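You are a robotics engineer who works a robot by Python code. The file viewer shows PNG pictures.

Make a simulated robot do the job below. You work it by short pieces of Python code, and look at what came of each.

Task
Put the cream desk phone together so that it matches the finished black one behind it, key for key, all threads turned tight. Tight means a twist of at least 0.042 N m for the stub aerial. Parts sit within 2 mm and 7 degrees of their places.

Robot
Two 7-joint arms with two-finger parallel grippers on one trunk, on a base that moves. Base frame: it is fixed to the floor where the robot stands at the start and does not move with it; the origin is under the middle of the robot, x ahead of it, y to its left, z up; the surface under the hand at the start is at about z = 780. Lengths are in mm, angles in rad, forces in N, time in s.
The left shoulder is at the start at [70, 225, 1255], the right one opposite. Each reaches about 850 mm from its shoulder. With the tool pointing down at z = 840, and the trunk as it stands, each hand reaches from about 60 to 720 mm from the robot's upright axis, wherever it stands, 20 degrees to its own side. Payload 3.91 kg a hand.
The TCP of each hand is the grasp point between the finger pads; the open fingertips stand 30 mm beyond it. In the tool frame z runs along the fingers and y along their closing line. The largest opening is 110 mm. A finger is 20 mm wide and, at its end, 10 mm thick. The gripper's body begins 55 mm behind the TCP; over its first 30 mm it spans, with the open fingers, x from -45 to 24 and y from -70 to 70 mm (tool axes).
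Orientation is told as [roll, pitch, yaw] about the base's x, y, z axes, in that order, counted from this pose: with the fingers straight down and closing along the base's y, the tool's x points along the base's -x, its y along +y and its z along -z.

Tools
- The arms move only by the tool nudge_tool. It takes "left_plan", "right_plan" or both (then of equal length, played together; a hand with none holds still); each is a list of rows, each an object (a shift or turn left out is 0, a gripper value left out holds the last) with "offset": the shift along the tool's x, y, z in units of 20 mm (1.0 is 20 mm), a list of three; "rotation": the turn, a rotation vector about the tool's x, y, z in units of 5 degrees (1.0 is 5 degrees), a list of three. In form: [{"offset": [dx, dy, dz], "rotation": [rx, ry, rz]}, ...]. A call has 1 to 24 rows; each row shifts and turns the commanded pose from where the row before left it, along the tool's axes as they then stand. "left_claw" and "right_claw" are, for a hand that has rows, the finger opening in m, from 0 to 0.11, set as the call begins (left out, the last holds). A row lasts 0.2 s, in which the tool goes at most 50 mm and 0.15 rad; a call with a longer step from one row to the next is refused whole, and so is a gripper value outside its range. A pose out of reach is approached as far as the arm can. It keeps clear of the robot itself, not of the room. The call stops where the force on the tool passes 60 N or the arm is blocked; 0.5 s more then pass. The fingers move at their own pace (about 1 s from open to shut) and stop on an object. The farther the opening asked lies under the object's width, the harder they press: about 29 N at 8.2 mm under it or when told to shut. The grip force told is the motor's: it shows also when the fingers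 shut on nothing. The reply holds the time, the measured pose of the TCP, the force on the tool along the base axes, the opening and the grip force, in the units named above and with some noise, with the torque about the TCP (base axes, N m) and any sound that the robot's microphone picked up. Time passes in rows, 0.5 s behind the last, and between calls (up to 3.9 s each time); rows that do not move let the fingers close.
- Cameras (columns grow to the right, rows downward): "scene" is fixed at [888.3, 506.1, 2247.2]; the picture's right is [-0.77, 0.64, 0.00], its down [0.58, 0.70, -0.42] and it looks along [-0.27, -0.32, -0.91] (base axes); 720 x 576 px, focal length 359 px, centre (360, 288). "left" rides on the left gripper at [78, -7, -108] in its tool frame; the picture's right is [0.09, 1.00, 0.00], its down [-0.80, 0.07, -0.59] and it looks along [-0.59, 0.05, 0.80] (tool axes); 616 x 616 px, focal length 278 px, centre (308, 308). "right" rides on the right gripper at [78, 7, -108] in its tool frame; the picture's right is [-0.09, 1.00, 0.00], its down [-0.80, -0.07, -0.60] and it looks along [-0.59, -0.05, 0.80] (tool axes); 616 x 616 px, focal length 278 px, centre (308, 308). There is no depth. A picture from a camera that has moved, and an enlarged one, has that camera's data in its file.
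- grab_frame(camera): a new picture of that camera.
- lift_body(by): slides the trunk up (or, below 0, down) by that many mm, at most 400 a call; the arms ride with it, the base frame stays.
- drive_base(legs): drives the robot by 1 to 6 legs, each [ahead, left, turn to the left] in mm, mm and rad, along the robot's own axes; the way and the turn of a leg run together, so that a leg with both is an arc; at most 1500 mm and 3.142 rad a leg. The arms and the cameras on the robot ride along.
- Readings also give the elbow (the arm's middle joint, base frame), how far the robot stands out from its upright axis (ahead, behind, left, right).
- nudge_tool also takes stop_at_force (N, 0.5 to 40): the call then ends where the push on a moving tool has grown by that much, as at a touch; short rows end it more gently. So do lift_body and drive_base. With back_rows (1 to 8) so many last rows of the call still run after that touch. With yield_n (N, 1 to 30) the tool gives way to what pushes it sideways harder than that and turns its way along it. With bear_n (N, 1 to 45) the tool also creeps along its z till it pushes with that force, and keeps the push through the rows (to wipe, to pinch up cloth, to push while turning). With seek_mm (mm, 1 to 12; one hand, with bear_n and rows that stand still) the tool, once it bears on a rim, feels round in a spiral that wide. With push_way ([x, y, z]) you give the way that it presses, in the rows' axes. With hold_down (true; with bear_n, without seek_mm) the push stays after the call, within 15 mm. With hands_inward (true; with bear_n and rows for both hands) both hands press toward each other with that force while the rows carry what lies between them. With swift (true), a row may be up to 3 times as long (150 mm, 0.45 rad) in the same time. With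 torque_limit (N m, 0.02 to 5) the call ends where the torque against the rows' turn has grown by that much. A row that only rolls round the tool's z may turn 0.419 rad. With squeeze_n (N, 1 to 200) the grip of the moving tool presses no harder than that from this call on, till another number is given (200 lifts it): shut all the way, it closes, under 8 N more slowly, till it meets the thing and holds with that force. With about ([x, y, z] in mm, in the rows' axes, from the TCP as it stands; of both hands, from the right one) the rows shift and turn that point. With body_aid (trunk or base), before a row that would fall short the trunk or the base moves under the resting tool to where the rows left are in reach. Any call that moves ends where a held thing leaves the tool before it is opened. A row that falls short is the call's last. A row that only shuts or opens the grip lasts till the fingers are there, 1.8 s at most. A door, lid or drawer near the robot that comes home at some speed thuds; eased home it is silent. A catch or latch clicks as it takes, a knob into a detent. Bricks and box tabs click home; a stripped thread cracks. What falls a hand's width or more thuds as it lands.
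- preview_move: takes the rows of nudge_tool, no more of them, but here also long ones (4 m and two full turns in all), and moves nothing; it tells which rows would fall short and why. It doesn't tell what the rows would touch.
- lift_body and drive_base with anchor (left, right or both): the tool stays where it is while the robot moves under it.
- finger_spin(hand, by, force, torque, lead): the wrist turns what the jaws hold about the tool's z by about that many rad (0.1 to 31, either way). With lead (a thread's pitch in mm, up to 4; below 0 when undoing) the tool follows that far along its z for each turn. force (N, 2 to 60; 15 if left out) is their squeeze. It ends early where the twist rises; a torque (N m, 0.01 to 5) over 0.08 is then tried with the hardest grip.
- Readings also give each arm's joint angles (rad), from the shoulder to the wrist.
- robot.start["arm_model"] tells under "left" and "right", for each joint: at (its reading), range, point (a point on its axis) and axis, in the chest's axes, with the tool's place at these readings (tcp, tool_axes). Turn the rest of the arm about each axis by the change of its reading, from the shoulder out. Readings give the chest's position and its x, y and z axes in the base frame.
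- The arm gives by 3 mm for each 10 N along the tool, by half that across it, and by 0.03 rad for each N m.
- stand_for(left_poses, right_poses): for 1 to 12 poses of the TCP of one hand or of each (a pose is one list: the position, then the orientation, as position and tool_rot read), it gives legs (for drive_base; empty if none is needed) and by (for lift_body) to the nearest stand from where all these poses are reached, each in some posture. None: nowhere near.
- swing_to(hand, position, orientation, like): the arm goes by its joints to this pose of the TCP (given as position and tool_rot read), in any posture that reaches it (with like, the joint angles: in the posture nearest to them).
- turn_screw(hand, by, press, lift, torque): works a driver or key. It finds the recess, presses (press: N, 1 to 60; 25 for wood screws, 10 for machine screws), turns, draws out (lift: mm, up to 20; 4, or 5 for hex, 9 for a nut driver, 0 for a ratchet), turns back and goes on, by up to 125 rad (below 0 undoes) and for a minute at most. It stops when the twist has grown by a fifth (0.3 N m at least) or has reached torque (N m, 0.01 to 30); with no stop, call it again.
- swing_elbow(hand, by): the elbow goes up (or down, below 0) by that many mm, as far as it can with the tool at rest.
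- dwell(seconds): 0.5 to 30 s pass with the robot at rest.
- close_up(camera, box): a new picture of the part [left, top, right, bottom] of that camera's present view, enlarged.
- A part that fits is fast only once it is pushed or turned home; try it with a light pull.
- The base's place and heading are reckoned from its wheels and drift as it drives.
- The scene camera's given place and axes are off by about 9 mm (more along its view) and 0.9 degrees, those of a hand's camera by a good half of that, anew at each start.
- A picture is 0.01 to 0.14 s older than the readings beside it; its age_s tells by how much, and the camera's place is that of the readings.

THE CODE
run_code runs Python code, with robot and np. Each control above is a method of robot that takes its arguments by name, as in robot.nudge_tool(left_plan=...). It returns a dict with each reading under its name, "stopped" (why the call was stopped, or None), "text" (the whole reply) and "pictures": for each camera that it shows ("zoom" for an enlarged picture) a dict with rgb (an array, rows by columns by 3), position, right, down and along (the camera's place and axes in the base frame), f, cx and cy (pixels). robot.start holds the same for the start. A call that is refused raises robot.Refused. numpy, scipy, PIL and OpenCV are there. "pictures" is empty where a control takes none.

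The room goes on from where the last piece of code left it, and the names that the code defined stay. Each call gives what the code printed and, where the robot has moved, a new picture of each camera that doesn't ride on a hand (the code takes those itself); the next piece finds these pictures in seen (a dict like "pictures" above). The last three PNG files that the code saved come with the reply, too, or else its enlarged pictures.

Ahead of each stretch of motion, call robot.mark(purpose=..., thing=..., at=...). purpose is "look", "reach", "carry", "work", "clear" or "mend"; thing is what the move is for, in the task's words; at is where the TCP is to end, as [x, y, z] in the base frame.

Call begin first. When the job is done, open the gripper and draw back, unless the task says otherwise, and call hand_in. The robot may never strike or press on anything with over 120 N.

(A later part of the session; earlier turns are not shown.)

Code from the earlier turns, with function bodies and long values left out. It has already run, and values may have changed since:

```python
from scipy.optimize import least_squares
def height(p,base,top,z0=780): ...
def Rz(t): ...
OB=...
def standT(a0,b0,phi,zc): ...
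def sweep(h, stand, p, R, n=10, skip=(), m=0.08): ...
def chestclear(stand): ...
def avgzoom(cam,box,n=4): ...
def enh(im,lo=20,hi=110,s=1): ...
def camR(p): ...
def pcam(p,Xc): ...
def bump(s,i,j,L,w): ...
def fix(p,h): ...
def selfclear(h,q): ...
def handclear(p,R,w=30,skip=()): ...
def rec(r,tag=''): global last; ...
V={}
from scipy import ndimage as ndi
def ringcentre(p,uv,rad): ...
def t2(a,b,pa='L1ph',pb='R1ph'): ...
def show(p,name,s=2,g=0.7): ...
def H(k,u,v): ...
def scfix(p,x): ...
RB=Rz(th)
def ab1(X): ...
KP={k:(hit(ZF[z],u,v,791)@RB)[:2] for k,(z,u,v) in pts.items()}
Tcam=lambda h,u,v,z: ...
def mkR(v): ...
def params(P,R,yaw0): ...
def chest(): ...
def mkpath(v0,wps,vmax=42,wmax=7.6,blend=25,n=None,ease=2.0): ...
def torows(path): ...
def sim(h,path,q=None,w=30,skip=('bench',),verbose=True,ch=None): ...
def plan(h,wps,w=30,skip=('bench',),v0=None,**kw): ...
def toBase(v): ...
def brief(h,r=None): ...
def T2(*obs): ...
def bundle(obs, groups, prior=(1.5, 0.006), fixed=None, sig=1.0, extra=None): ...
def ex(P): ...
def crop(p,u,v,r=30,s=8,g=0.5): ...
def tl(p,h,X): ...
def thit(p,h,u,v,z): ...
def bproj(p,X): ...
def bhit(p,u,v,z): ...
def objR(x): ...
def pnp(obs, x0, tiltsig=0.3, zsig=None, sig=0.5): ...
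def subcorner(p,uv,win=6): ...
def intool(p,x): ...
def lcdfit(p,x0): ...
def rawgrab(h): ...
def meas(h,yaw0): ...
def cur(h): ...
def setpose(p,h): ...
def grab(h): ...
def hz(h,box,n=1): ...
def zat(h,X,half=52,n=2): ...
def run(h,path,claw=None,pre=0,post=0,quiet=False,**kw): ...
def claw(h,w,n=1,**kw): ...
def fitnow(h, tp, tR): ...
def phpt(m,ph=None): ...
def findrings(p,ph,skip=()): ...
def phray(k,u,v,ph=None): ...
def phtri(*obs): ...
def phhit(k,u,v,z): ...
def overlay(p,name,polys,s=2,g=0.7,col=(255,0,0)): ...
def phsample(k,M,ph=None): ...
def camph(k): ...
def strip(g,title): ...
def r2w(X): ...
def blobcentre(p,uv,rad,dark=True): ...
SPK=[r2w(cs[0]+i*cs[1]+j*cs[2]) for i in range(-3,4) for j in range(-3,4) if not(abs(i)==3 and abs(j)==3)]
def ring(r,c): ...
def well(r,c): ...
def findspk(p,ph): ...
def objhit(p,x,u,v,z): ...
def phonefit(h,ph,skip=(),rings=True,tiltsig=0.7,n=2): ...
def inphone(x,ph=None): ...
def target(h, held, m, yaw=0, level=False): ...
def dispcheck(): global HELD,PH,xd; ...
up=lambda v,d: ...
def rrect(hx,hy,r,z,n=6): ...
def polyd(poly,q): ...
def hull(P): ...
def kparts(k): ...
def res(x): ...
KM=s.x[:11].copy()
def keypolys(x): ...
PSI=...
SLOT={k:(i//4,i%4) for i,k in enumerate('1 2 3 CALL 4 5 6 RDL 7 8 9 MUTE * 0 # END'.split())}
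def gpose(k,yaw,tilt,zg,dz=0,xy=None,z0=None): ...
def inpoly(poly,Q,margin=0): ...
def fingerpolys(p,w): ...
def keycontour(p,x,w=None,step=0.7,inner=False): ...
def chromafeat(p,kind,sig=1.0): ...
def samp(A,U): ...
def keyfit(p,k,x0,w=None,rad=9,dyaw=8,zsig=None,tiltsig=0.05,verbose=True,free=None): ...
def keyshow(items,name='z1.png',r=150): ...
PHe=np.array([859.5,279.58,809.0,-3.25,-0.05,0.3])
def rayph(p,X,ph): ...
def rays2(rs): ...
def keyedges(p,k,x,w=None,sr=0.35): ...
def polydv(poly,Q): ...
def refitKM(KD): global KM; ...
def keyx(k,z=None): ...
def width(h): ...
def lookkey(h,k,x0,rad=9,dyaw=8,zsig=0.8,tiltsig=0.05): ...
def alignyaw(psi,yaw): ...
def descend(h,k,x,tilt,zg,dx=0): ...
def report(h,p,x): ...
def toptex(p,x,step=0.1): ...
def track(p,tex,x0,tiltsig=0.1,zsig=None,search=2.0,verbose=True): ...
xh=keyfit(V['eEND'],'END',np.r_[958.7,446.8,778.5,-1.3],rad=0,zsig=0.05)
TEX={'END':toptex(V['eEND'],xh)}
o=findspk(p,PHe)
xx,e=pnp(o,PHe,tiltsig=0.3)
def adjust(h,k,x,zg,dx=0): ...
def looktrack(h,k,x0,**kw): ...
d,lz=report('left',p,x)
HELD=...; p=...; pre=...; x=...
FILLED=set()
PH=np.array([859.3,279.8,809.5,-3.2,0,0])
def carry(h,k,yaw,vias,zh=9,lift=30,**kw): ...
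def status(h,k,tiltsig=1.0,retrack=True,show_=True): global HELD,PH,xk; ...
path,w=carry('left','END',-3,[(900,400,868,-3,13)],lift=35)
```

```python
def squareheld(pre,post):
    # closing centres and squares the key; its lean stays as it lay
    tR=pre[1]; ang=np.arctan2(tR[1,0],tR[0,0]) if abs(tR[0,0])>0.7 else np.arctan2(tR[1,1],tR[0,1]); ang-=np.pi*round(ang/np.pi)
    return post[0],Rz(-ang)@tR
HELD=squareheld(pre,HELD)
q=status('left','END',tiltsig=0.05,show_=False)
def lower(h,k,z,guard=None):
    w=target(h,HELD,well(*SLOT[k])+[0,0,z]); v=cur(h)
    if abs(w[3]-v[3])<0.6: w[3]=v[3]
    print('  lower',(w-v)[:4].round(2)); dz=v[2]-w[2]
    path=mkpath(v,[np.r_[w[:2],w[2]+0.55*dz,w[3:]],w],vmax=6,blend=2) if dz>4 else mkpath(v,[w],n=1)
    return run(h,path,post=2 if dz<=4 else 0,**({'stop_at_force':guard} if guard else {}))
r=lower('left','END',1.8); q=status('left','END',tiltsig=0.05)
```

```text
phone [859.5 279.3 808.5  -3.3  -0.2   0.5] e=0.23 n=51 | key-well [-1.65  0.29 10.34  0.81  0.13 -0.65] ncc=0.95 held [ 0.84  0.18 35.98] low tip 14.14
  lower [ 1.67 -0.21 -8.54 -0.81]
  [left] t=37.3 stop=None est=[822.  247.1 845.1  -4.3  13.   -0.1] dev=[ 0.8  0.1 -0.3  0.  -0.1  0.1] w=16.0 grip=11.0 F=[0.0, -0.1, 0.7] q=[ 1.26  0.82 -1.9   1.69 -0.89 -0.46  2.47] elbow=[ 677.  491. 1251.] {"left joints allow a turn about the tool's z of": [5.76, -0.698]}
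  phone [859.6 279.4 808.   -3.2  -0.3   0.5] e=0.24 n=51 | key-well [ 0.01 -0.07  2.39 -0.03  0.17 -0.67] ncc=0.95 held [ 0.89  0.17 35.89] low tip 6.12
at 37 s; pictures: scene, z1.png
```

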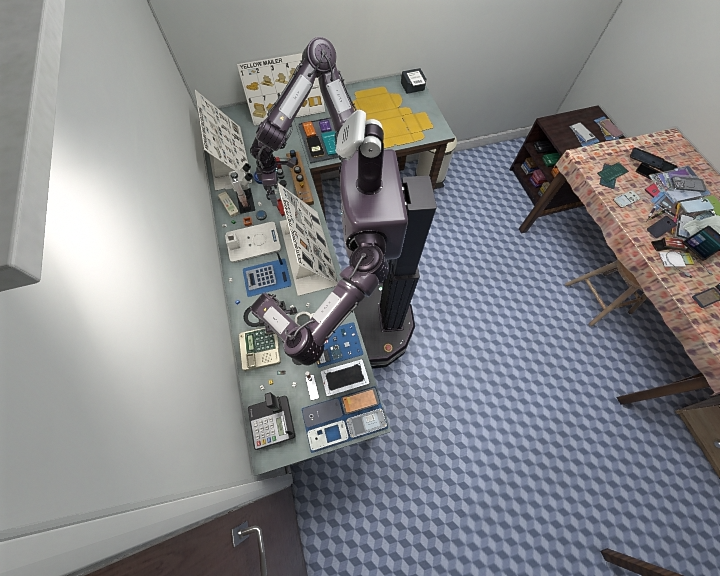

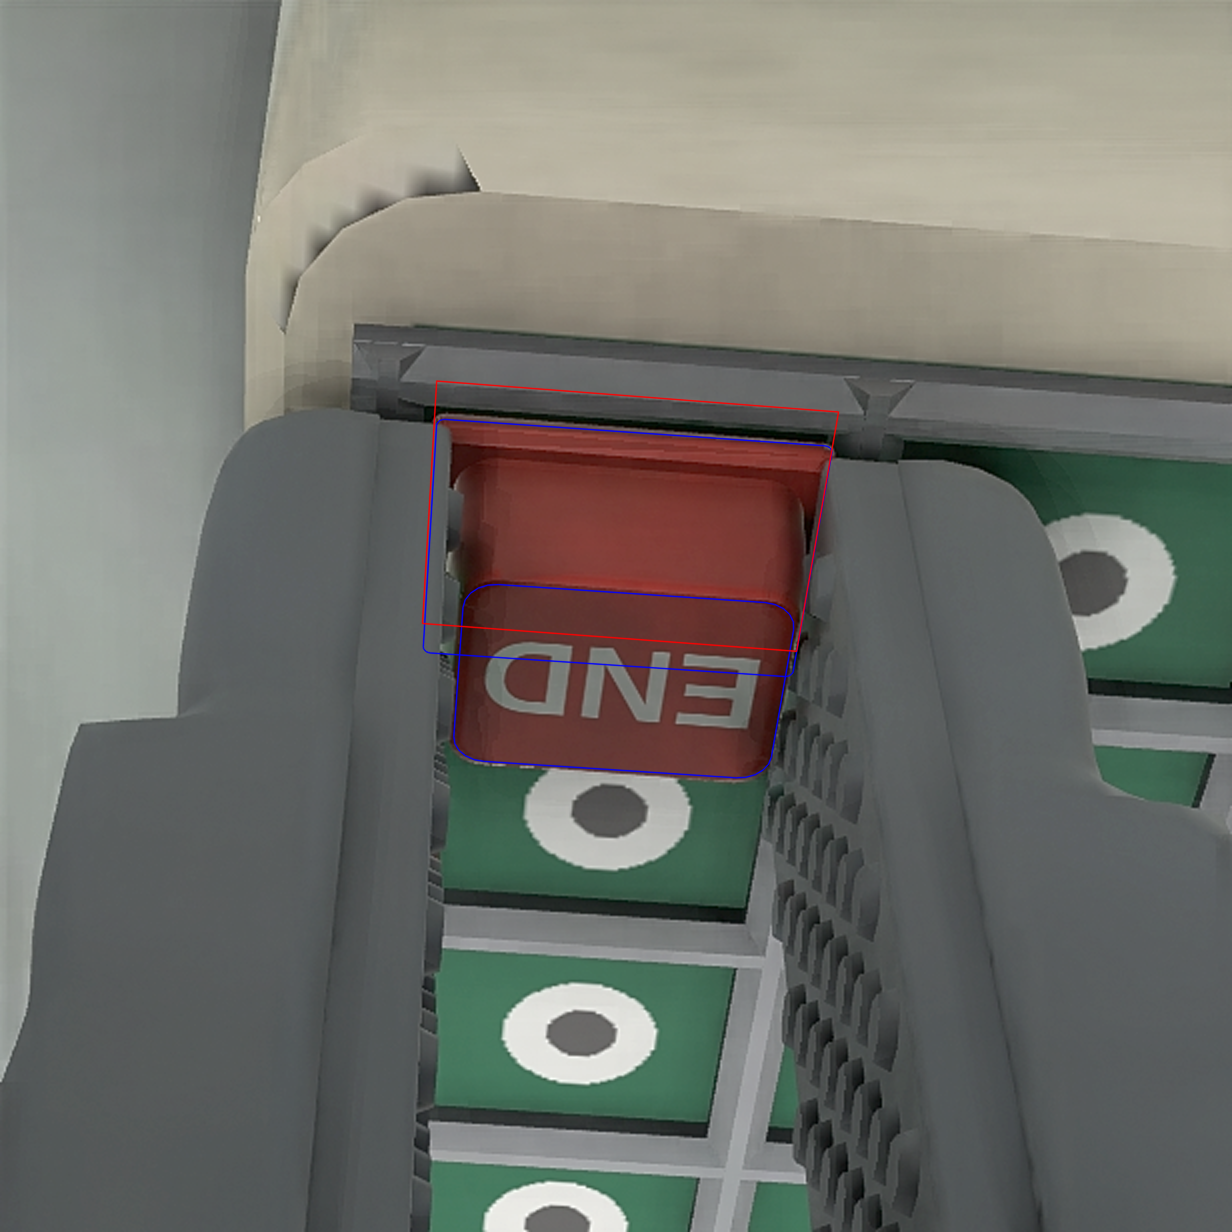

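```python
def release(h,k,wopen):
    global PH
    robot.mark(purpose='clear',thing=k+' key',at=toBase(cur(h)))
    r=claw(h,wopen)
    return seat(h,k)
def seat(h,k):
    global PH
    PH,e,n,ps=phonefit(h,PH,skip=FILLED|{SLOT[k]}); x0=np.r_[phpt(well(*SLOT[k])),PH[3:]]
    p=zat(h,x0[:3]+[0,0,5],52,3); x,ncc=track(p,TEX[k],x0,tiltsig=0.05,search=2.4,verbose=False); q=inphone(x); q[:3]-=well(*SLOT[k])
    x2,ncc2=track(p,TEX[k],x,tiltsig=5,search=0,verbose=False)
    print(f'  seat {k}: {q.round(2)} ncc={ncc:.3f}; free tilt {inphone(x2)[4:].round(1)} ncc={ncc2:.3f}')
    overlay(p,'z1.png',[keypolys(x0)[4]],col=(0,0,255)); FILLED.add(SLOT[k]); return q
q=release('left','END',23)
```

```text
[left] t=38.1 stop=None est=[821.9 247.1 845.2  -4.3  13.   -0. ] dev=[-0.5  0.2  0.2  0.1 -0.1  0.1] w=23.0 grip=0.0 F=[-0.14, -0.37, -0.13] q=[ 1.26  0.81 -1.9   1.69 -0.89 -0.46  2.48] elbow=[ 681.  491. 1247.] {"left joints allow a turn about the tool's z of": [5.76, -0.698]}
  seat END: [ 1.66 -0.33 -0.46  0.96  0.02 -0.  ] ncc=0.988; free tilt [ 0.3 -0.4] ncc=0.988
at 38 s; pictures: scene, z1.png
```

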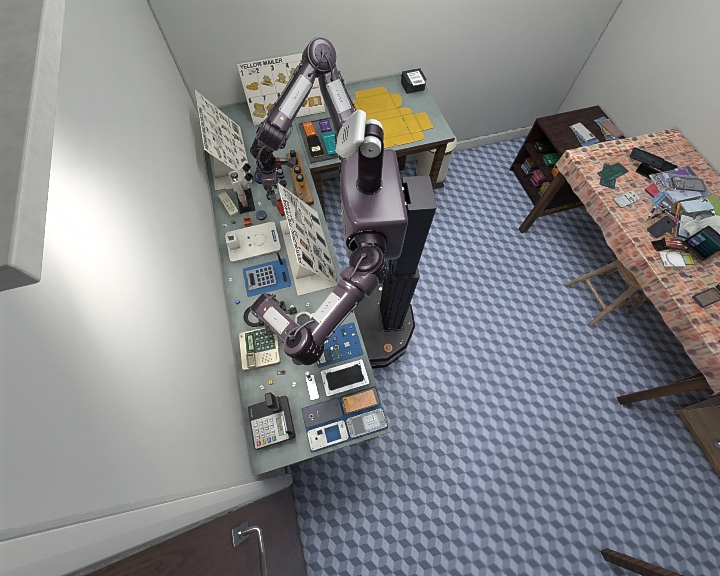

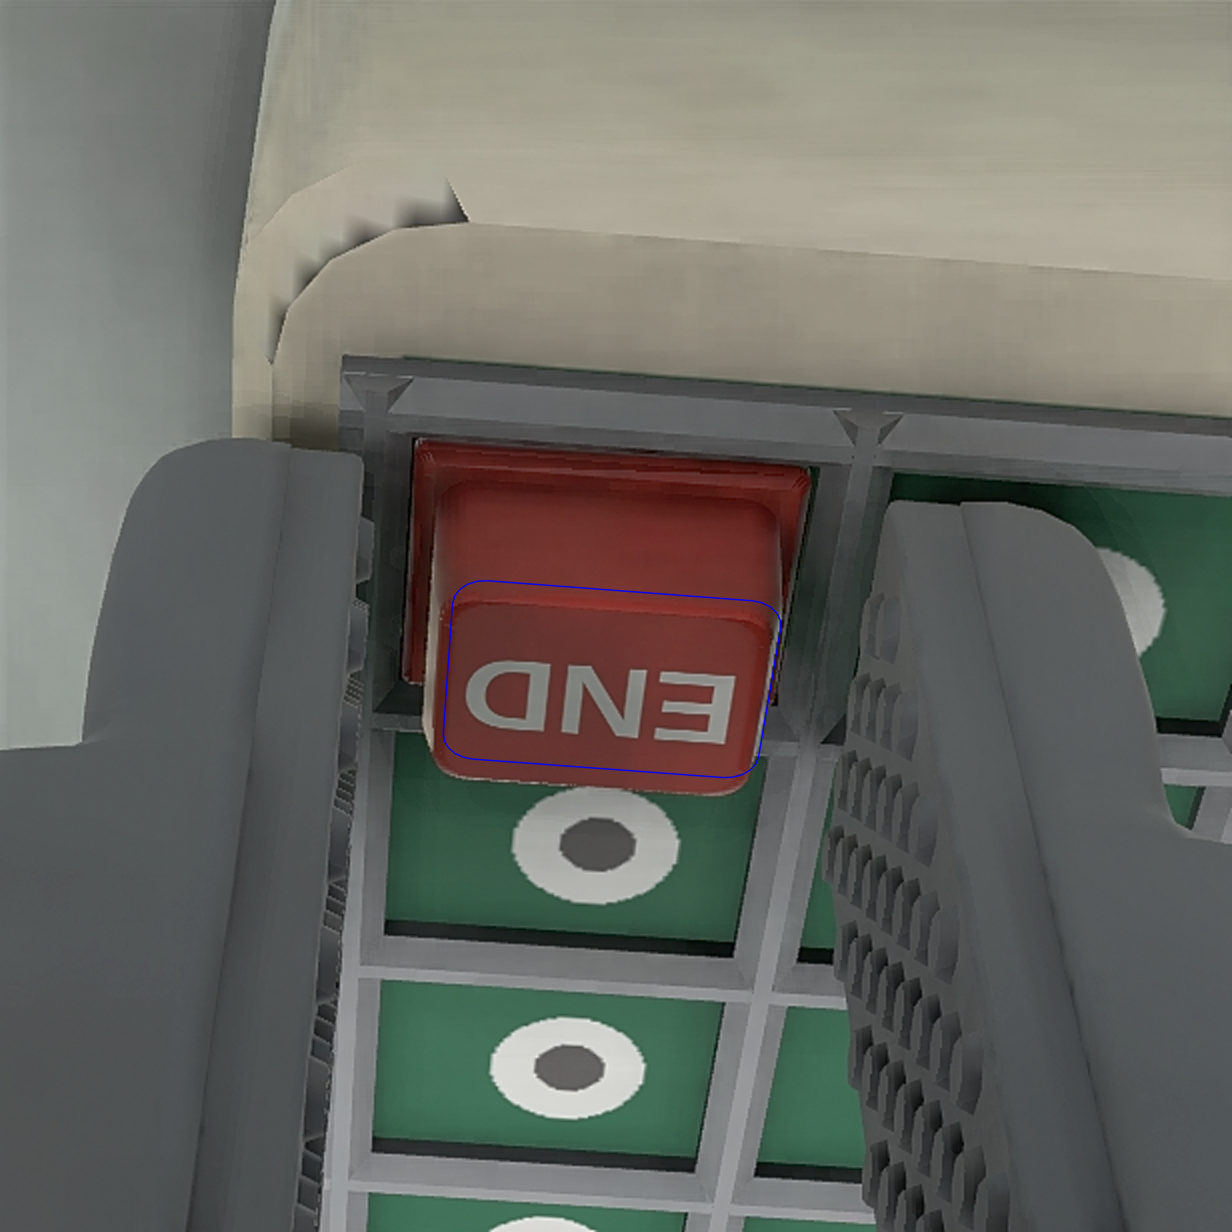

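```python
OB['wall']=(990,1300,-2000,2000,2000)
KP['RDL']=np.array([946.,68.])
g=gpose('RDL',27,13,3.3); print(handclear(g[:3],mkR(g),23,('bench',)))
hv=gpose('RDL',27,13,3.3,20); v=cur('left')
path=plan('left',[up(v,30),(905,110,872,24,13),hv],w=23)
p=zat('left',phpt(well(3,3)),25,4); show(p,'z1.png',g=0.5)
```

```text
(6.4, 'ringB', 66)
left: rows 9, ikfail [], arm (26.7, 'wall', 13)@9, hand (13.3, 'wall', 0)@9, self 100, end q [ 1.16 -0.24 -1.78  0.17 -1.07 -0.17  2.7 ] elbow [ 674.  190. 1206.]
  preview: every row is in reach
at 38 s; pictures: scene, z1.png
```

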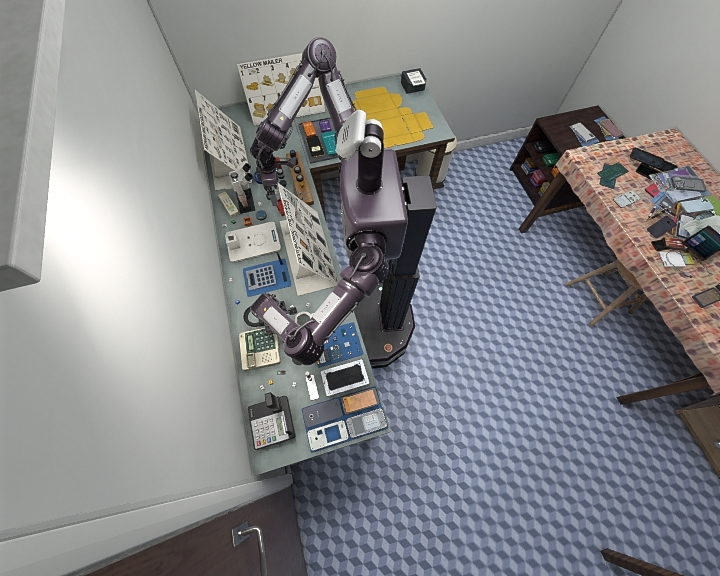

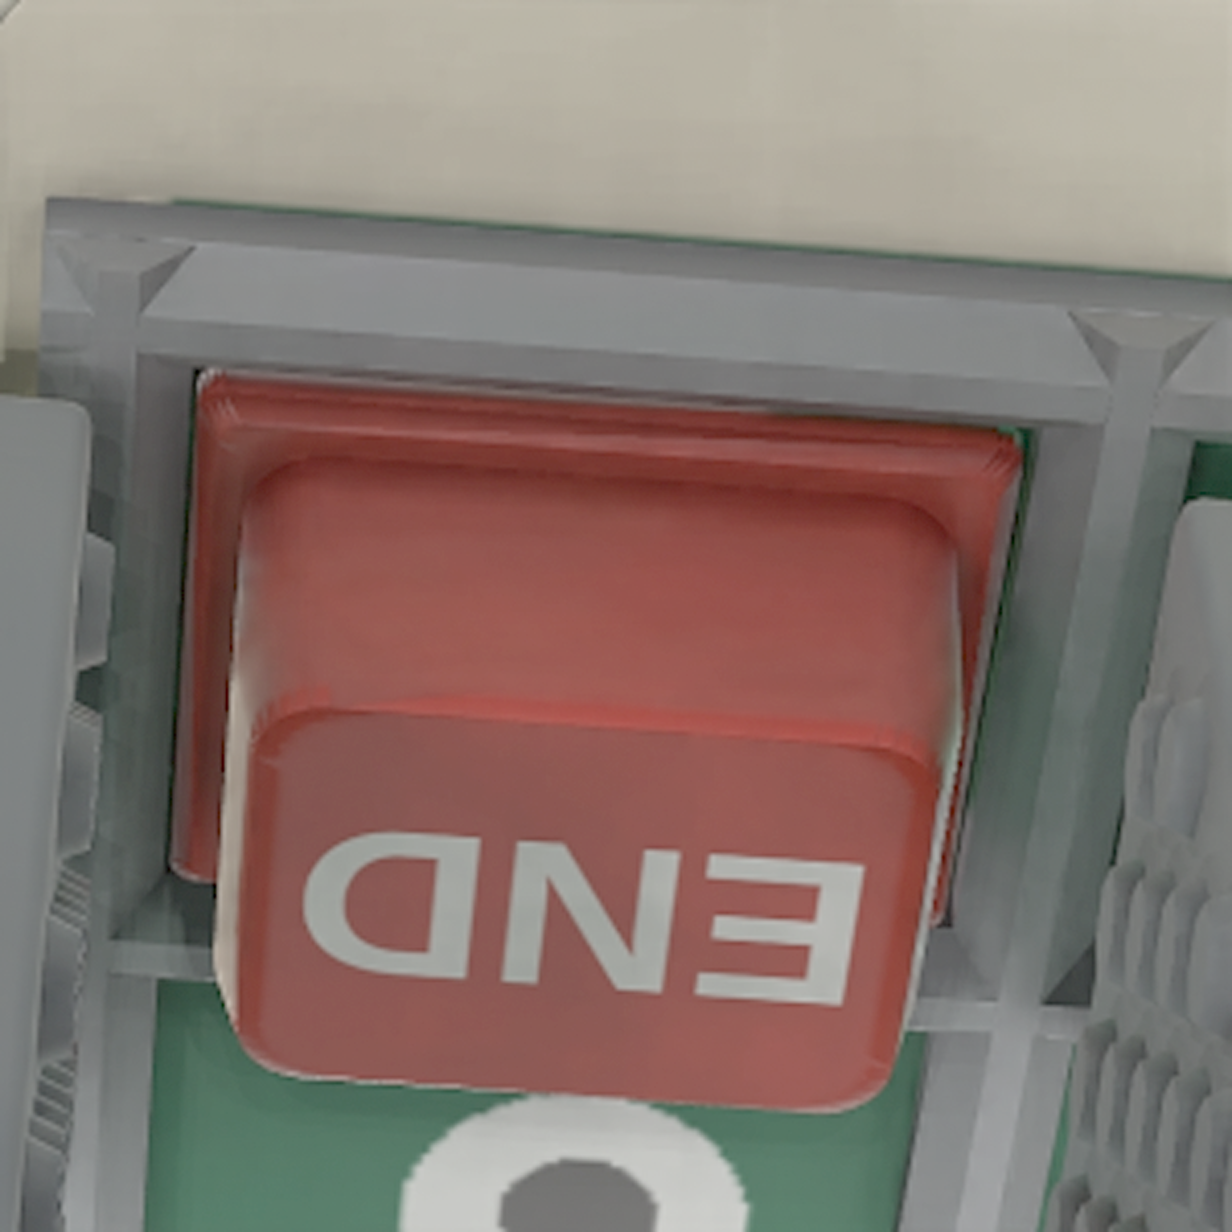

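```python
def tohover(h,k,yaw,tilt,vias,w,zg=3.8,dz=20,lift=28,**kw):
    v=cur(h); hv=gpose(k,yaw,tilt,zg,dz); return plan(h,[up(v,lift)]+list(vias)+[up(hv,22),hv],w=w,**kw)
g=gpose('#',-161,0,3.8); print(handclear(g[:3],mkR(g),23,('bench',)))
path=tohover('left','#',-161,0,[(680,270,895,-75,5)],23,wmax=8.2)
```

```text
(29.0, 'ringW', 67)
left: rows 23, ikfail [], arm (101.9, 'card11', 13)@16, hand (24.5, 'cream', 67)@0, self -28, end q [ 1.21  0.63 -2.4   2.25 -0.8  -0.84  0.35] elbow [ 692.  449. 1221.]
  preview: every row is in reach
at 38 s; pictures: scene
```

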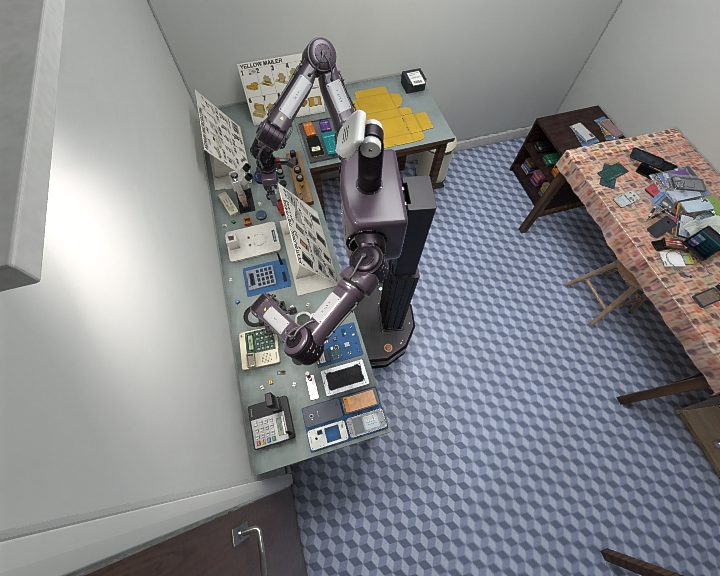

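```python
print(robot.preview_move(left_plan=torows(np.vstack([path,g])))['text'])
robot.mark(purpose='reach',thing='# key',at=toBase(g))
r=run('left',path,claw=23)
def find(h,k,z=None,zsig=0.6,rad=9,dyaw=8):
    p,x=lookkey(h,k,keyx(k,z),rad=rad,dyaw=dyaw,zsig=zsig); xf=keyfit(p,k,x,w=width(h),rad=0,verbose=False); print('  free-depth',xf[:4].round(2))
    V['h'+k]=p; return p,x
p,x=find('left','#'); keyshow([(p,x)],r=200); show(grab('left'),'l.png',s=1)
```

```text
every row is in reach
  [left] t=43.2 stop=None est=[ 499.4  248.1  833.7 -161.     0.    -0. ] dev=[ 2.6 -1.8  1.6  0.   0.  -0. ] w=23.0 grip=0.1 F=[0.4, 0.2, 0.5] q=[ 1.04  0.77 -2.21  2.24 -0.89 -0.9   0.23] elbow=[ 661.  487. 1203.] {"left joints allow a turn about the tool's z of": [3.491, -6.283]}
  key #: [496.66 247.65 779.9  -69.47   0.01  -0.01] n=140/142 med=0.032mm
  free-depth [496.66 247.65 779.91 -69.47]
at 43 s; pictures: scene, z1.png, l.png
```

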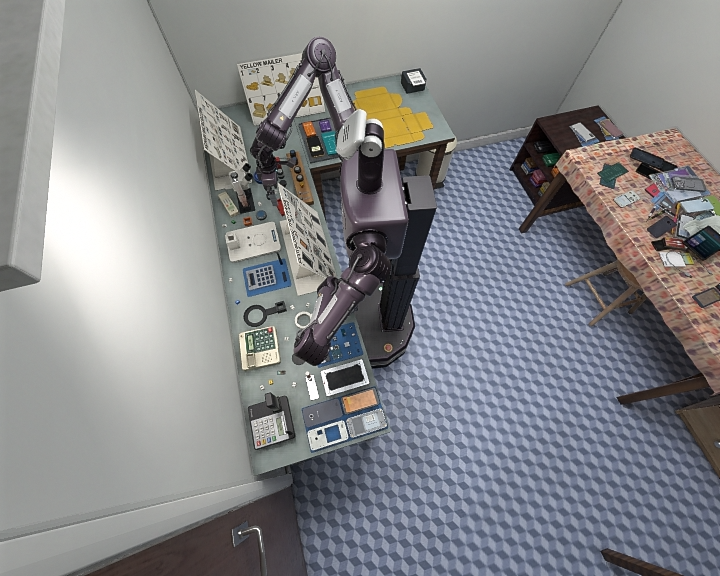

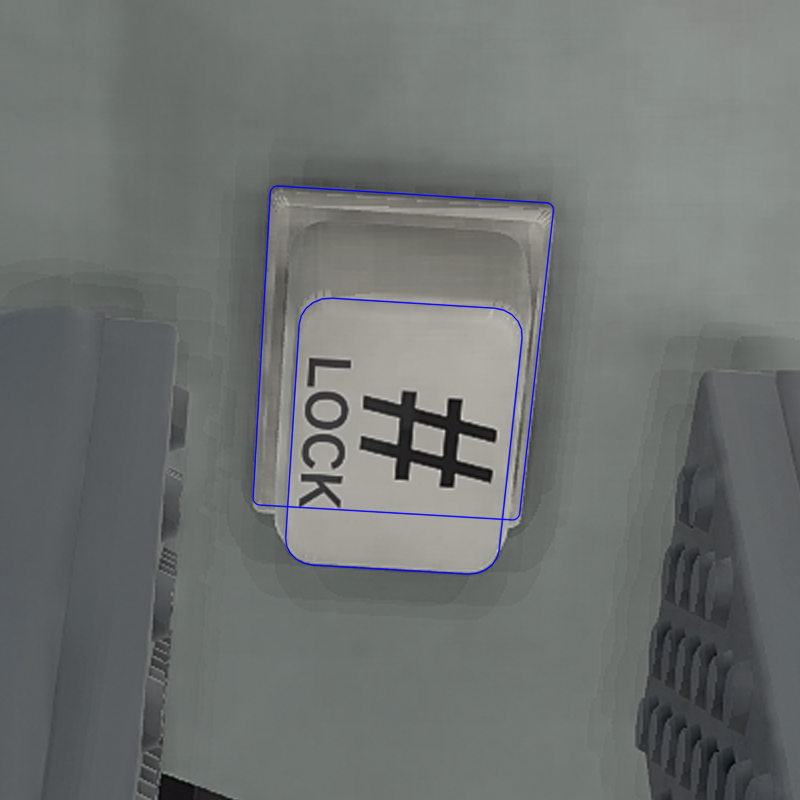

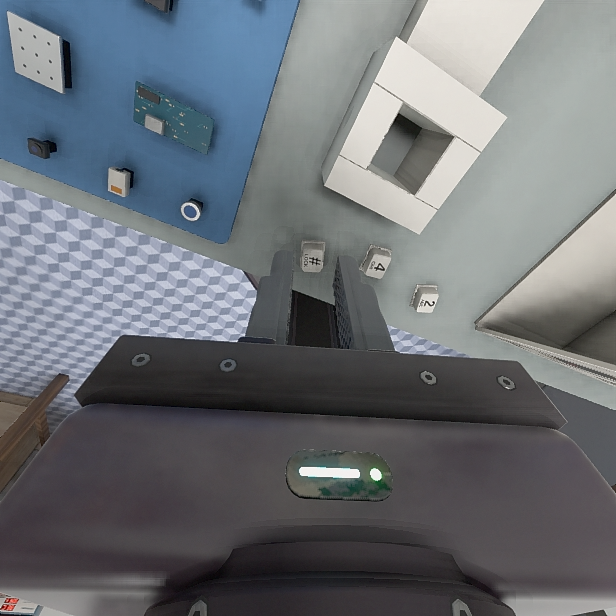

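```python
TEX['#']=toptex(p,x); xh=x
for k in('4','2'):
    pp,xx=find('left',k); KP[k]=xx[:2].copy(); PSI[k]=xx[3]
pf=grab('left'); print('block foot',bhit(pf,323,183,779.5).round(0),'top',height(pf,(323,183),(341,156),779.5),[bhit(pf,u,v,812).round(0) for u,v in[(397,37),(507,117),(438,209),(341,156)]],'card corner',bhit(pf,475,325,780).round(0))
def grip(h,k,x,tilt,zg,tol=(-1.0,1.0),sq=12,dx=0):
    global HELD,PRE
    r=descend(h,k,x,tilt,zg,dx)
    if r['stopped']: return False
    for it in range(3):
        p,x=looktrack(h,k,x); d,lz=report(h,p,x)
        if tol[0]<=lz-zg<=tol[1] and abs(d[0]+dx)<2 and abs(d[1])<1.8: break
        if it==2: print('not closing'); return False
        adjust(h,k,x,zg,dx)
    PRE=intool(p,x); r=claw(h,0,squeeze_n=sq)
    p=zat(h,x[:3]+[0,0,5],52,3); x,n=track(p,TEX[k],fitnow(h,*squareheld(PRE,(PRE[0]*[1,0,1],None))),tiltsig=0.05,zsig=0.1); HELD=intool(p,x); print('  pre',PRE[0].round(2),'held',HELD[0].round(2)); keyshow([(p,x)],r=250); V['g'+k]=p
    return True
grip('left','#',xh,0,4.0)
```

```text
key 4: [509.82 208.31 779.46 -81.26   0.02   0.01] n=101/101 med=0.019mm
  free-depth [509.83 208.32 779.47 -81.27]
  key 2: [499.47 161.2  779.15 -68.05   0.    -0.01] n=148/149 med=0.020mm
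  free-depth [499.47 161.21 779.15 -68.05]
block foot [538. 260. 780.] top (array([538., 260., 780.]), array([551., 253., 749.])) [array([596., 263., 812.]), array([595., 210., 812.]), array([556., 211., 812.]), array([557., 263., 812.])] card corner [494. 108. 780.]
  clear (29.7, 'ringW', 67)
  [left] t=44.3 stop=None est=[ 496.7  248.   813.9 -159.5    0.    -0. ] dev=[ 0.4  2.4 -0.1 -0.   0.1 -0.3] w=23.0 grip=0.0 F=[0.0, -0.3, -0.2] q=[ 0.97  0.79 -2.19  2.18 -0.8  -0.91  0.13] elbow=[ 650.  494. 1189.] {"left joints allow a turn about the tool's z of": [3.491, -6.283]}
  track: [497.76 245.2  779.91 -69.5    0.01   0.01] ncc=0.972
  tips off key: along -0.00 across -3.02; low corner 3.97 above key foot; yaw err 0.0
  adjust [ 1.05 -2.81  0.03]
  [left] t=44.8 stop=None est=[ 498.   245.5  814.  -159.5    0.    -0.1] dev=[ 1.3  2.1  0.3 -0.1  0.1 -0.2] w=23.0 grip=0.0 F=[0.0, -0.3, 0.3] q=[ 0.97  0.78 -2.18  2.18 -0.81 -0.91  0.14] elbow=[ 649.  493. 1189.] {"left joints allow a turn about the tool's z of": [3.491, -6.283]}
  track: [497.58 245.09 779.88 -69.36   0.01   0.01] ncc=0.989
  tips off key: along -0.50 across -0.30; low corner 4.08 above key foot; yaw err -0.1
  [left] t=46.7 stop=None est=[ 498.   245.7  814.  -159.5    0.    -0.1] dev=[ 0.4  1.4  0.5 -0.1 -0.1 -0. ] w=11.8 grip=11.9 F=[-0.12, 0.2, 0.97] q=[ 0.96  0.78 -2.18  2.18 -0.81 -0.91  0.14] elbow=[ 649.  493. 1189.] {"left joints allow a turn about the tool's z of": [3.491, -6.283]}
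  track: [498.1  245.88 779.74 -69.27   0.01   0.03] ncc=0.919
  pre [-0.5   0.3  34.08] held [ 0.13 -0.09 34.29]
at 47 s; pictures: scene, z1.png
```

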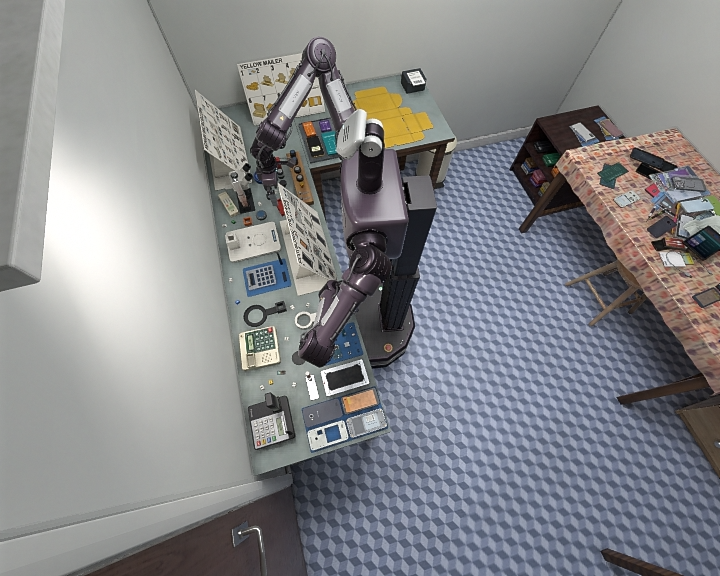

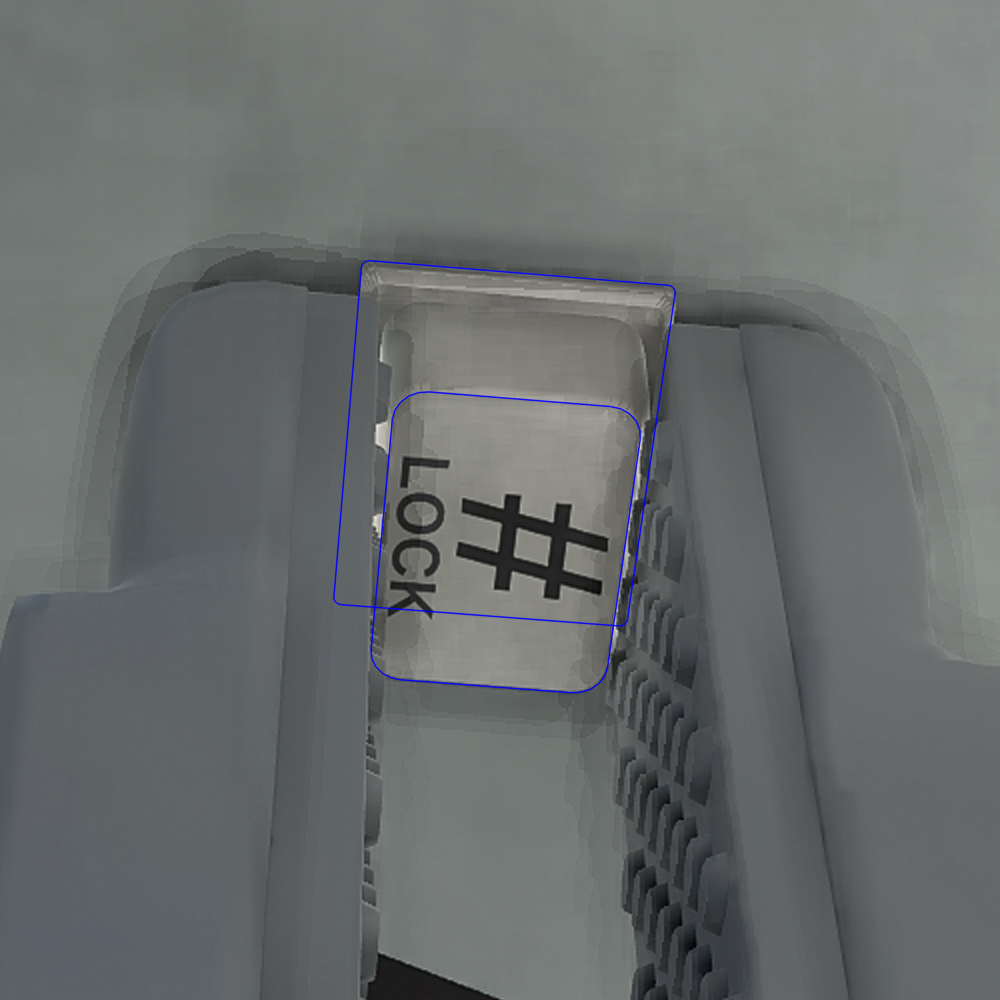

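```python
GX,GY=np.meshgrid(np.arange(-5.3,5.31,0.1),np.arange(-7.2,7.21,0.1),indexing='ij')
def flat(A,light):
    bg=(ndi.grey_opening if light else ndi.grey_closing)(ndi.gaussian_filter(A,1),size=(21,21),mode='nearest'); return ndi.gaussian_filter(bg,3,mode='nearest')
def toptex(p,x,k):
    M=np.stack([GX,GY,0*GX+KM[10]],-1); G=p['rgb'].astype(float)[...,{'END':1,'RDL':0,'CALL':0}.get(k,1)]; U=bproj(p,M@objR(x).T+x[:3]); light=k in('END','RDL','CALL')
    A=samp(G,U); bg=flat(A,light); ink=(A/bg>1.35) if light else (A/bg<0.65); ink&=(np.abs(GX)<5.15)&(np.abs(GY)<6.9)&((np.abs(GX)<4.4)|(np.abs(GY)<6.0))
    m=ndi.binary_dilation(ink,iterations=5)
    return dict(M=M,G=G,U=U,bg=bg,m=m,light=light,ch={'END':1,'RDL':0,'CALL':0}.get(k,1),ppm=p['f']/np.linalg.norm(p['position']@RB-x[:3]))
def track(p,tex,x0,tiltsig=0.1,zsig=None,search=3.6,verbose=True):
    G=p['rgb'].astype(float)[...,tex['ch']]; x=np.array(x0,float); x0=x.copy(); ppm=p['f']/np.linalg.norm(p['position']@RB-x[:3]); nz=lambda a:(a-a.mean(-1,keepdims=True))/(a.std(-1,keepdims=True)+1e-6)
    for lev,sg in enumerate((0.3,0.15,0.09,0.09)):
        m=tex['m'].copy()
        if lev==0: m=ndi.binary_dilation(m,iterations=5); m[1::3]=False; m[2::3]=False; m[:,1::3]=False; m[:,2::3]=False
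        T=nz(samp(ndi.gaussian_filter(tex['G'],sg*tex['ppm']),tex['U'][m])/tex['bg'][m]); Gs=ndi.gaussian_filter(G,sg*ppm); Ms=tex['M'][m]
        if lev==0 and search>0:
            g=np.arange(-search,search+.01,0.3); d=np.array([[a,b,0] for a in g for b in g]); sc=(nz(samp(Gs,bproj(p,(Ms@objR(x).T+x[:3])[None]+d[:,None])))*T).mean(1); x[:3]+=d[sc.argmax()]
        bg=flat(samp(G,bproj(p,tex['M']@objR(x).T+x[:3])),tex['light'])[m]
        f=lambda y: np.r_[(nz(samp(Gs,bproj(p,Ms@objR(y).T+y[:3]))/bg)-T)*(60/np.sqrt(len(T))),(y[4:]-x0[4:])/tiltsig,[(y[2]-x0[2])/zsig] if zsig else []]
        s=least_squares(lambda d:f(x+d-1),np.ones(6),diff_step=0.01); x=x+s.x-1
    ncc=float((nz(samp(Gs,bproj(p,Ms@objR(x).T+x[:3]))/bg)*T).mean())
    if verbose: print(f'  track: {x.round(2)} ncc={ncc:.3f}')
    return x,ncc
TEX['#']=toptex(V['h#'],xh,'#'); TEX['END']=toptex(V['eEND'],np.r_[958.81,446.81,778.45,-1.47,0,0],'END')
x,n=track(V['g#'],TEX['#'],fitnow('left',*HELD),tiltsig=0.05); print(intool(V['g#'],x)[0].round(2)); HELD=intool(V['g#'],x)
path,w=carry('left','#',-93,[(560,255,885,-148,0)],zh=13,lift=45)
robot.mark(purpose='carry',thing='# key',at=toBase(w-[0,0,12,0,0,0]))
r=run('left',path); q=status('left','#',tiltsig=0.05)
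```

```text
track: [498.06 245.86 779.66 -69.35   0.01   0.04] ncc=0.990
[ 0.08 -0.08 34.37]
left: rows 13, ikfail [], arm (86.9, 'wall', 15)@13, hand (29.4, 'ringW', 67)@0, self -24, end q [ 1.22  0.77 -1.74  1.48 -1.13 -0.21  0.82] elbow [ 682.  482. 1243.]
  preview: every row is in reach
  [left] t=50.4 stop=None est=[829.8 270.5 854.  -93.5  -0.    0.1] dev=[-0.4  1.7 -2.2 -0.1 -0.   0.2] w=11.8 grip=11.4 F=[-0.4, -0.5, -0.6] q=[ 1.21  0.79 -1.73  1.51 -1.13 -0.23  0.82] elbow=[ 680.  485. 1241.] {"left joints allow a turn about the tool's z of": [4.189, -2.269]}
  phone [860.2 279.1 810.4  -3.2  -0.2   0.1] e=0.53 n=55 | key-well [-1.32  1.12  9.16 -0.07  0.03 -0.04] ncc=0.98 held [-0.06 -0.07 34.64] low tip 13.78
at 50 s; pictures: scene, z1.png
```

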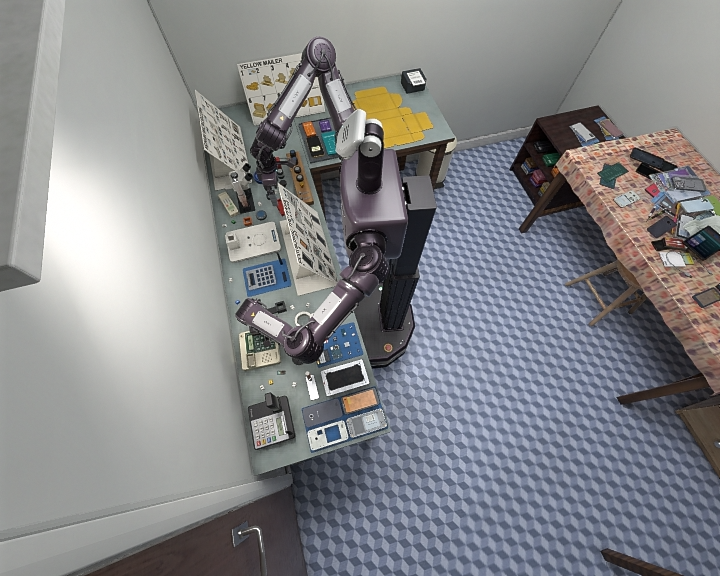

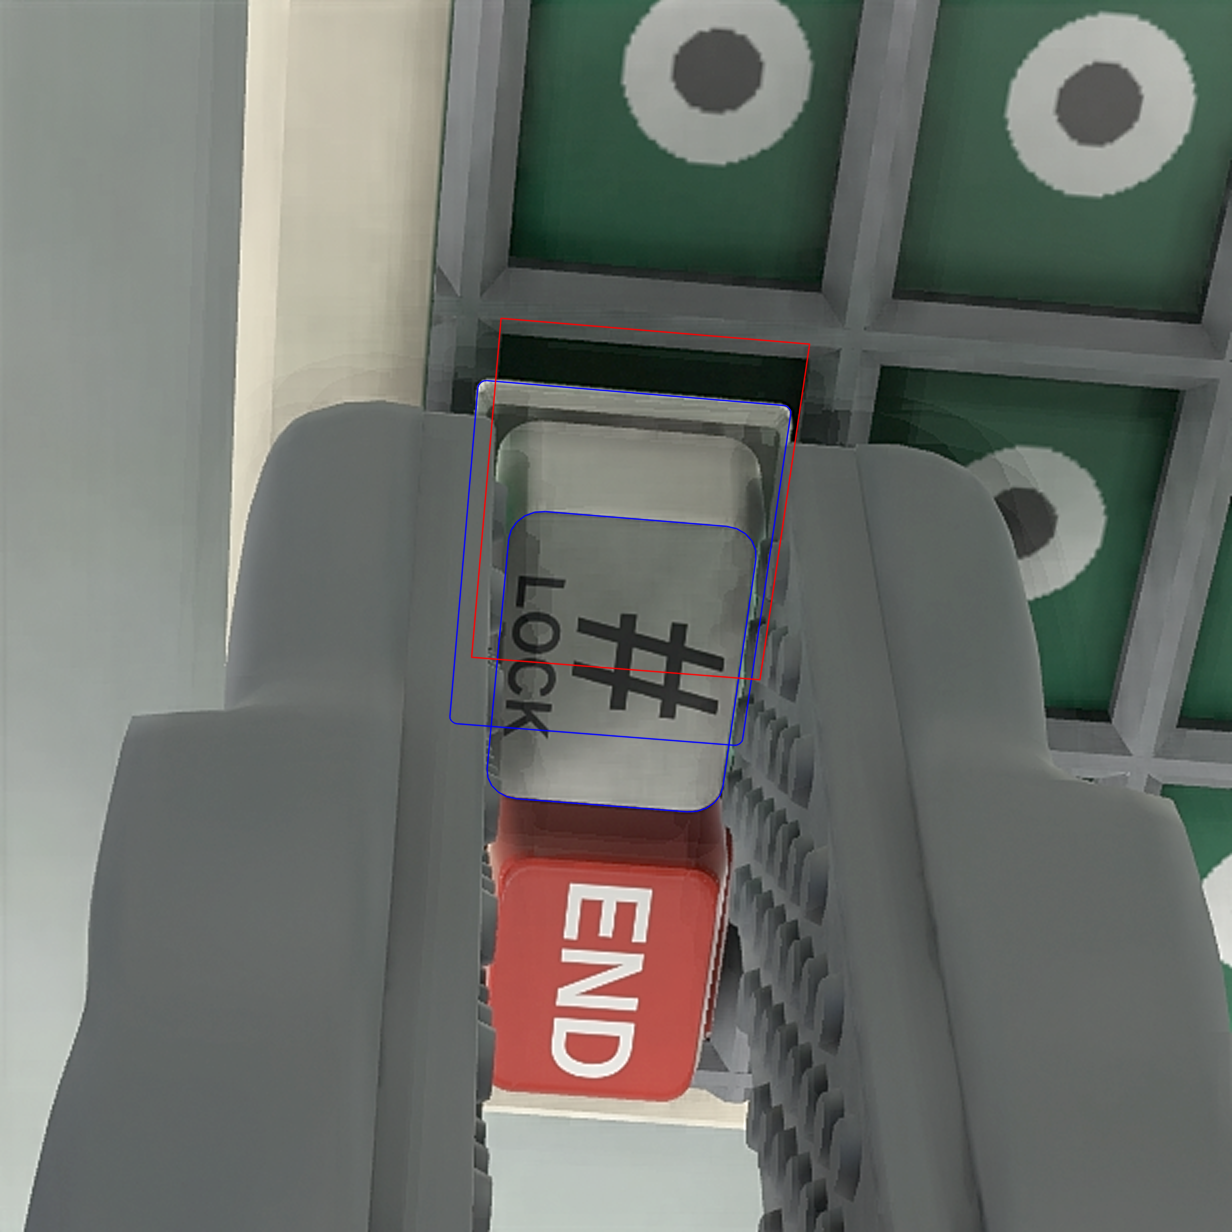

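```python
def where(h,k,verbose=True):
    x0=np.r_[phpt(well(*SLOT[k])),PH[3:]]; p=zat(h,x0[:3]+[0,0,5],52,3); x,ncc=track(p,TEX[k],x0,tiltsig=0.05,search=2.4,verbose=False); q=inphone(x); q[:3]-=well(*SLOT[k])
    c=objR(PH).T@(p['position']@RB-PH[:3])-well(*SLOT[k]); d=q[:3]+[0,0,KM[10]]-c; d/=-d[2]
    if verbose: print(f'  {k}: {q[:4].round(2)} ncc={ncc:.3f} per mm down {d[:2].round(2)}; at z=0: {(q[:2]+d[:2]*q[2]).round(2)}')
    return q
where('left','END')
r=lower('left','#',2.0); q=status('left','#',tiltsig=0.05)
```

```text
END: [ 0.46 -1.99 -1.68  0.71] ncc=0.993 per mm down [ 0.08 -0.71]; at z=0: [ 0.32 -0.8 ]
  lower [ 1.28 -1.18 -7.15  0.  ]
  [left] t=51.7 stop=None est=[831.  269.2 847.  -93.5  -0.    0.1] dev=[-0.4 -0.4  0.6 -0.1  0.   0. ] w=11.8 grip=11.1 F=[-0.1, 0.5, 0.2] q=[ 1.19  0.78 -1.73  1.48 -1.11 -0.23  0.81] elbow=[ 679.  486. 1241.] {"left joints allow a turn about the tool's z of": [4.189, -2.443]}
  phone [859.7 280.3 808.7  -3.2  -0.1   0.1] e=0.52 n=47 | key-well [ 0.52 -1.28  3.72 -0.09 -0.07 -0.07] ncc=0.99 held [-0.06 -0.06 34.64] low tip 8.35
at 52 s; pictures: scene, z1.png
```

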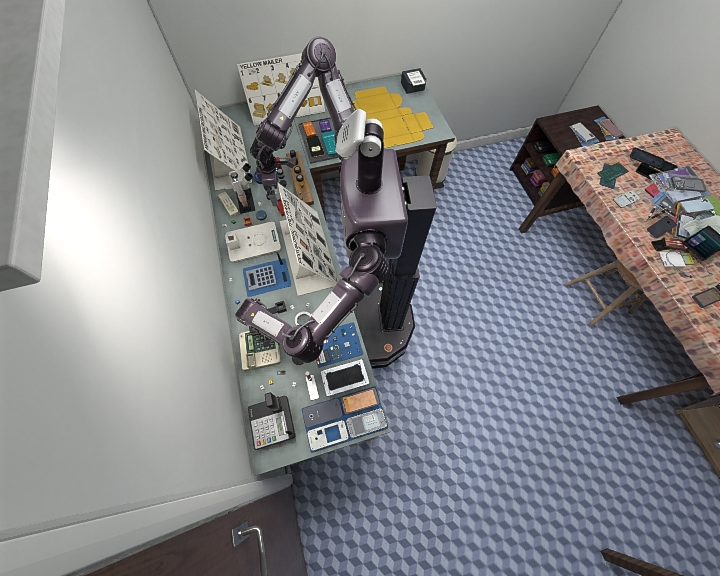

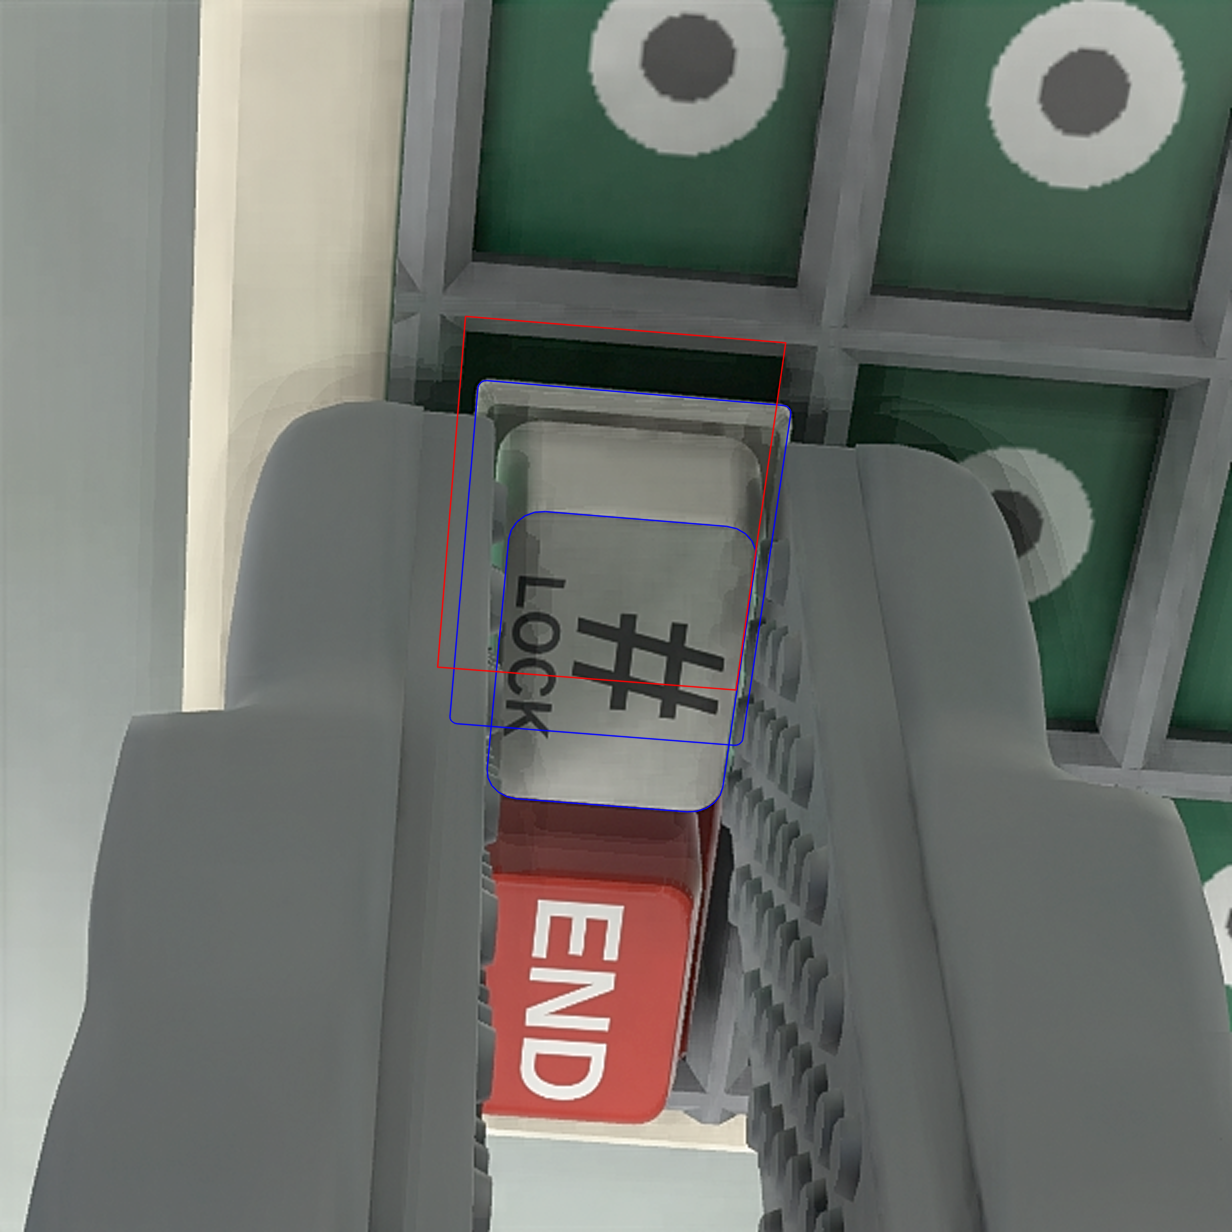

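```python
w=target('left',HELD,well(*SLOT['#'])+[0,-0.5,-2.5]); v=cur('left'); w[3]=v[3]; print((w-v).round(2))
path=mkpath(v,[np.r_[w[:2],v[2]-1,w[3:]],w],n=8,blend=0,vmax=1)
r=run('left',path,post=2,stop_at_force=2.5); print(r['text'].split('\n')[0:3]); q=status('left','#',tiltsig=0.05)
```

```text
[-0.47  0.82 -6.22  0.    0.    0.  ]
  [left] t=53.4 stop=stopped in row 6 (left hand): the force on the tool changed by as much as was asked; the commanded pose now lies on the row's line, as far along as the tool got est=[830.8 269.9 844.6 -93.6  -0.1   0.2] dev=[ 0.3 -0.2  3.9 -0.1 -0.1  0.1] w=11.8 grip=11.5 F=[-0.2, -0.4, 0.7] q=[ 1.19  0.78 -1.73  1.48 -1.11 -0.23  0.8 ] elbow=[ 683.  482. 1239.] {"left joints allow a turn about the tool's z of": [4.189, -2.443], 'stopped in row 6 (left hand)': "the force on the tool changed by as much as was asked; the commanded pose now lies on the row's line, as far along as the tool got"}
['t: 53.4', 'left_position: [871.9, -56.4, 845.3]', 'left_tool_rot: [0.004, 0.001, -2.012]']
  phone [859.7 279.9 809.8  -3.3  -0.3   0.1] e=0.57 n=52 | key-well [ 0.28 -0.32  0.42 -0.03  0.09  0.01] ncc=0.99 held [-0.08 -0.06 34.66] low tip 5.07
at 53 s; pictures: scene, z1.png
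```

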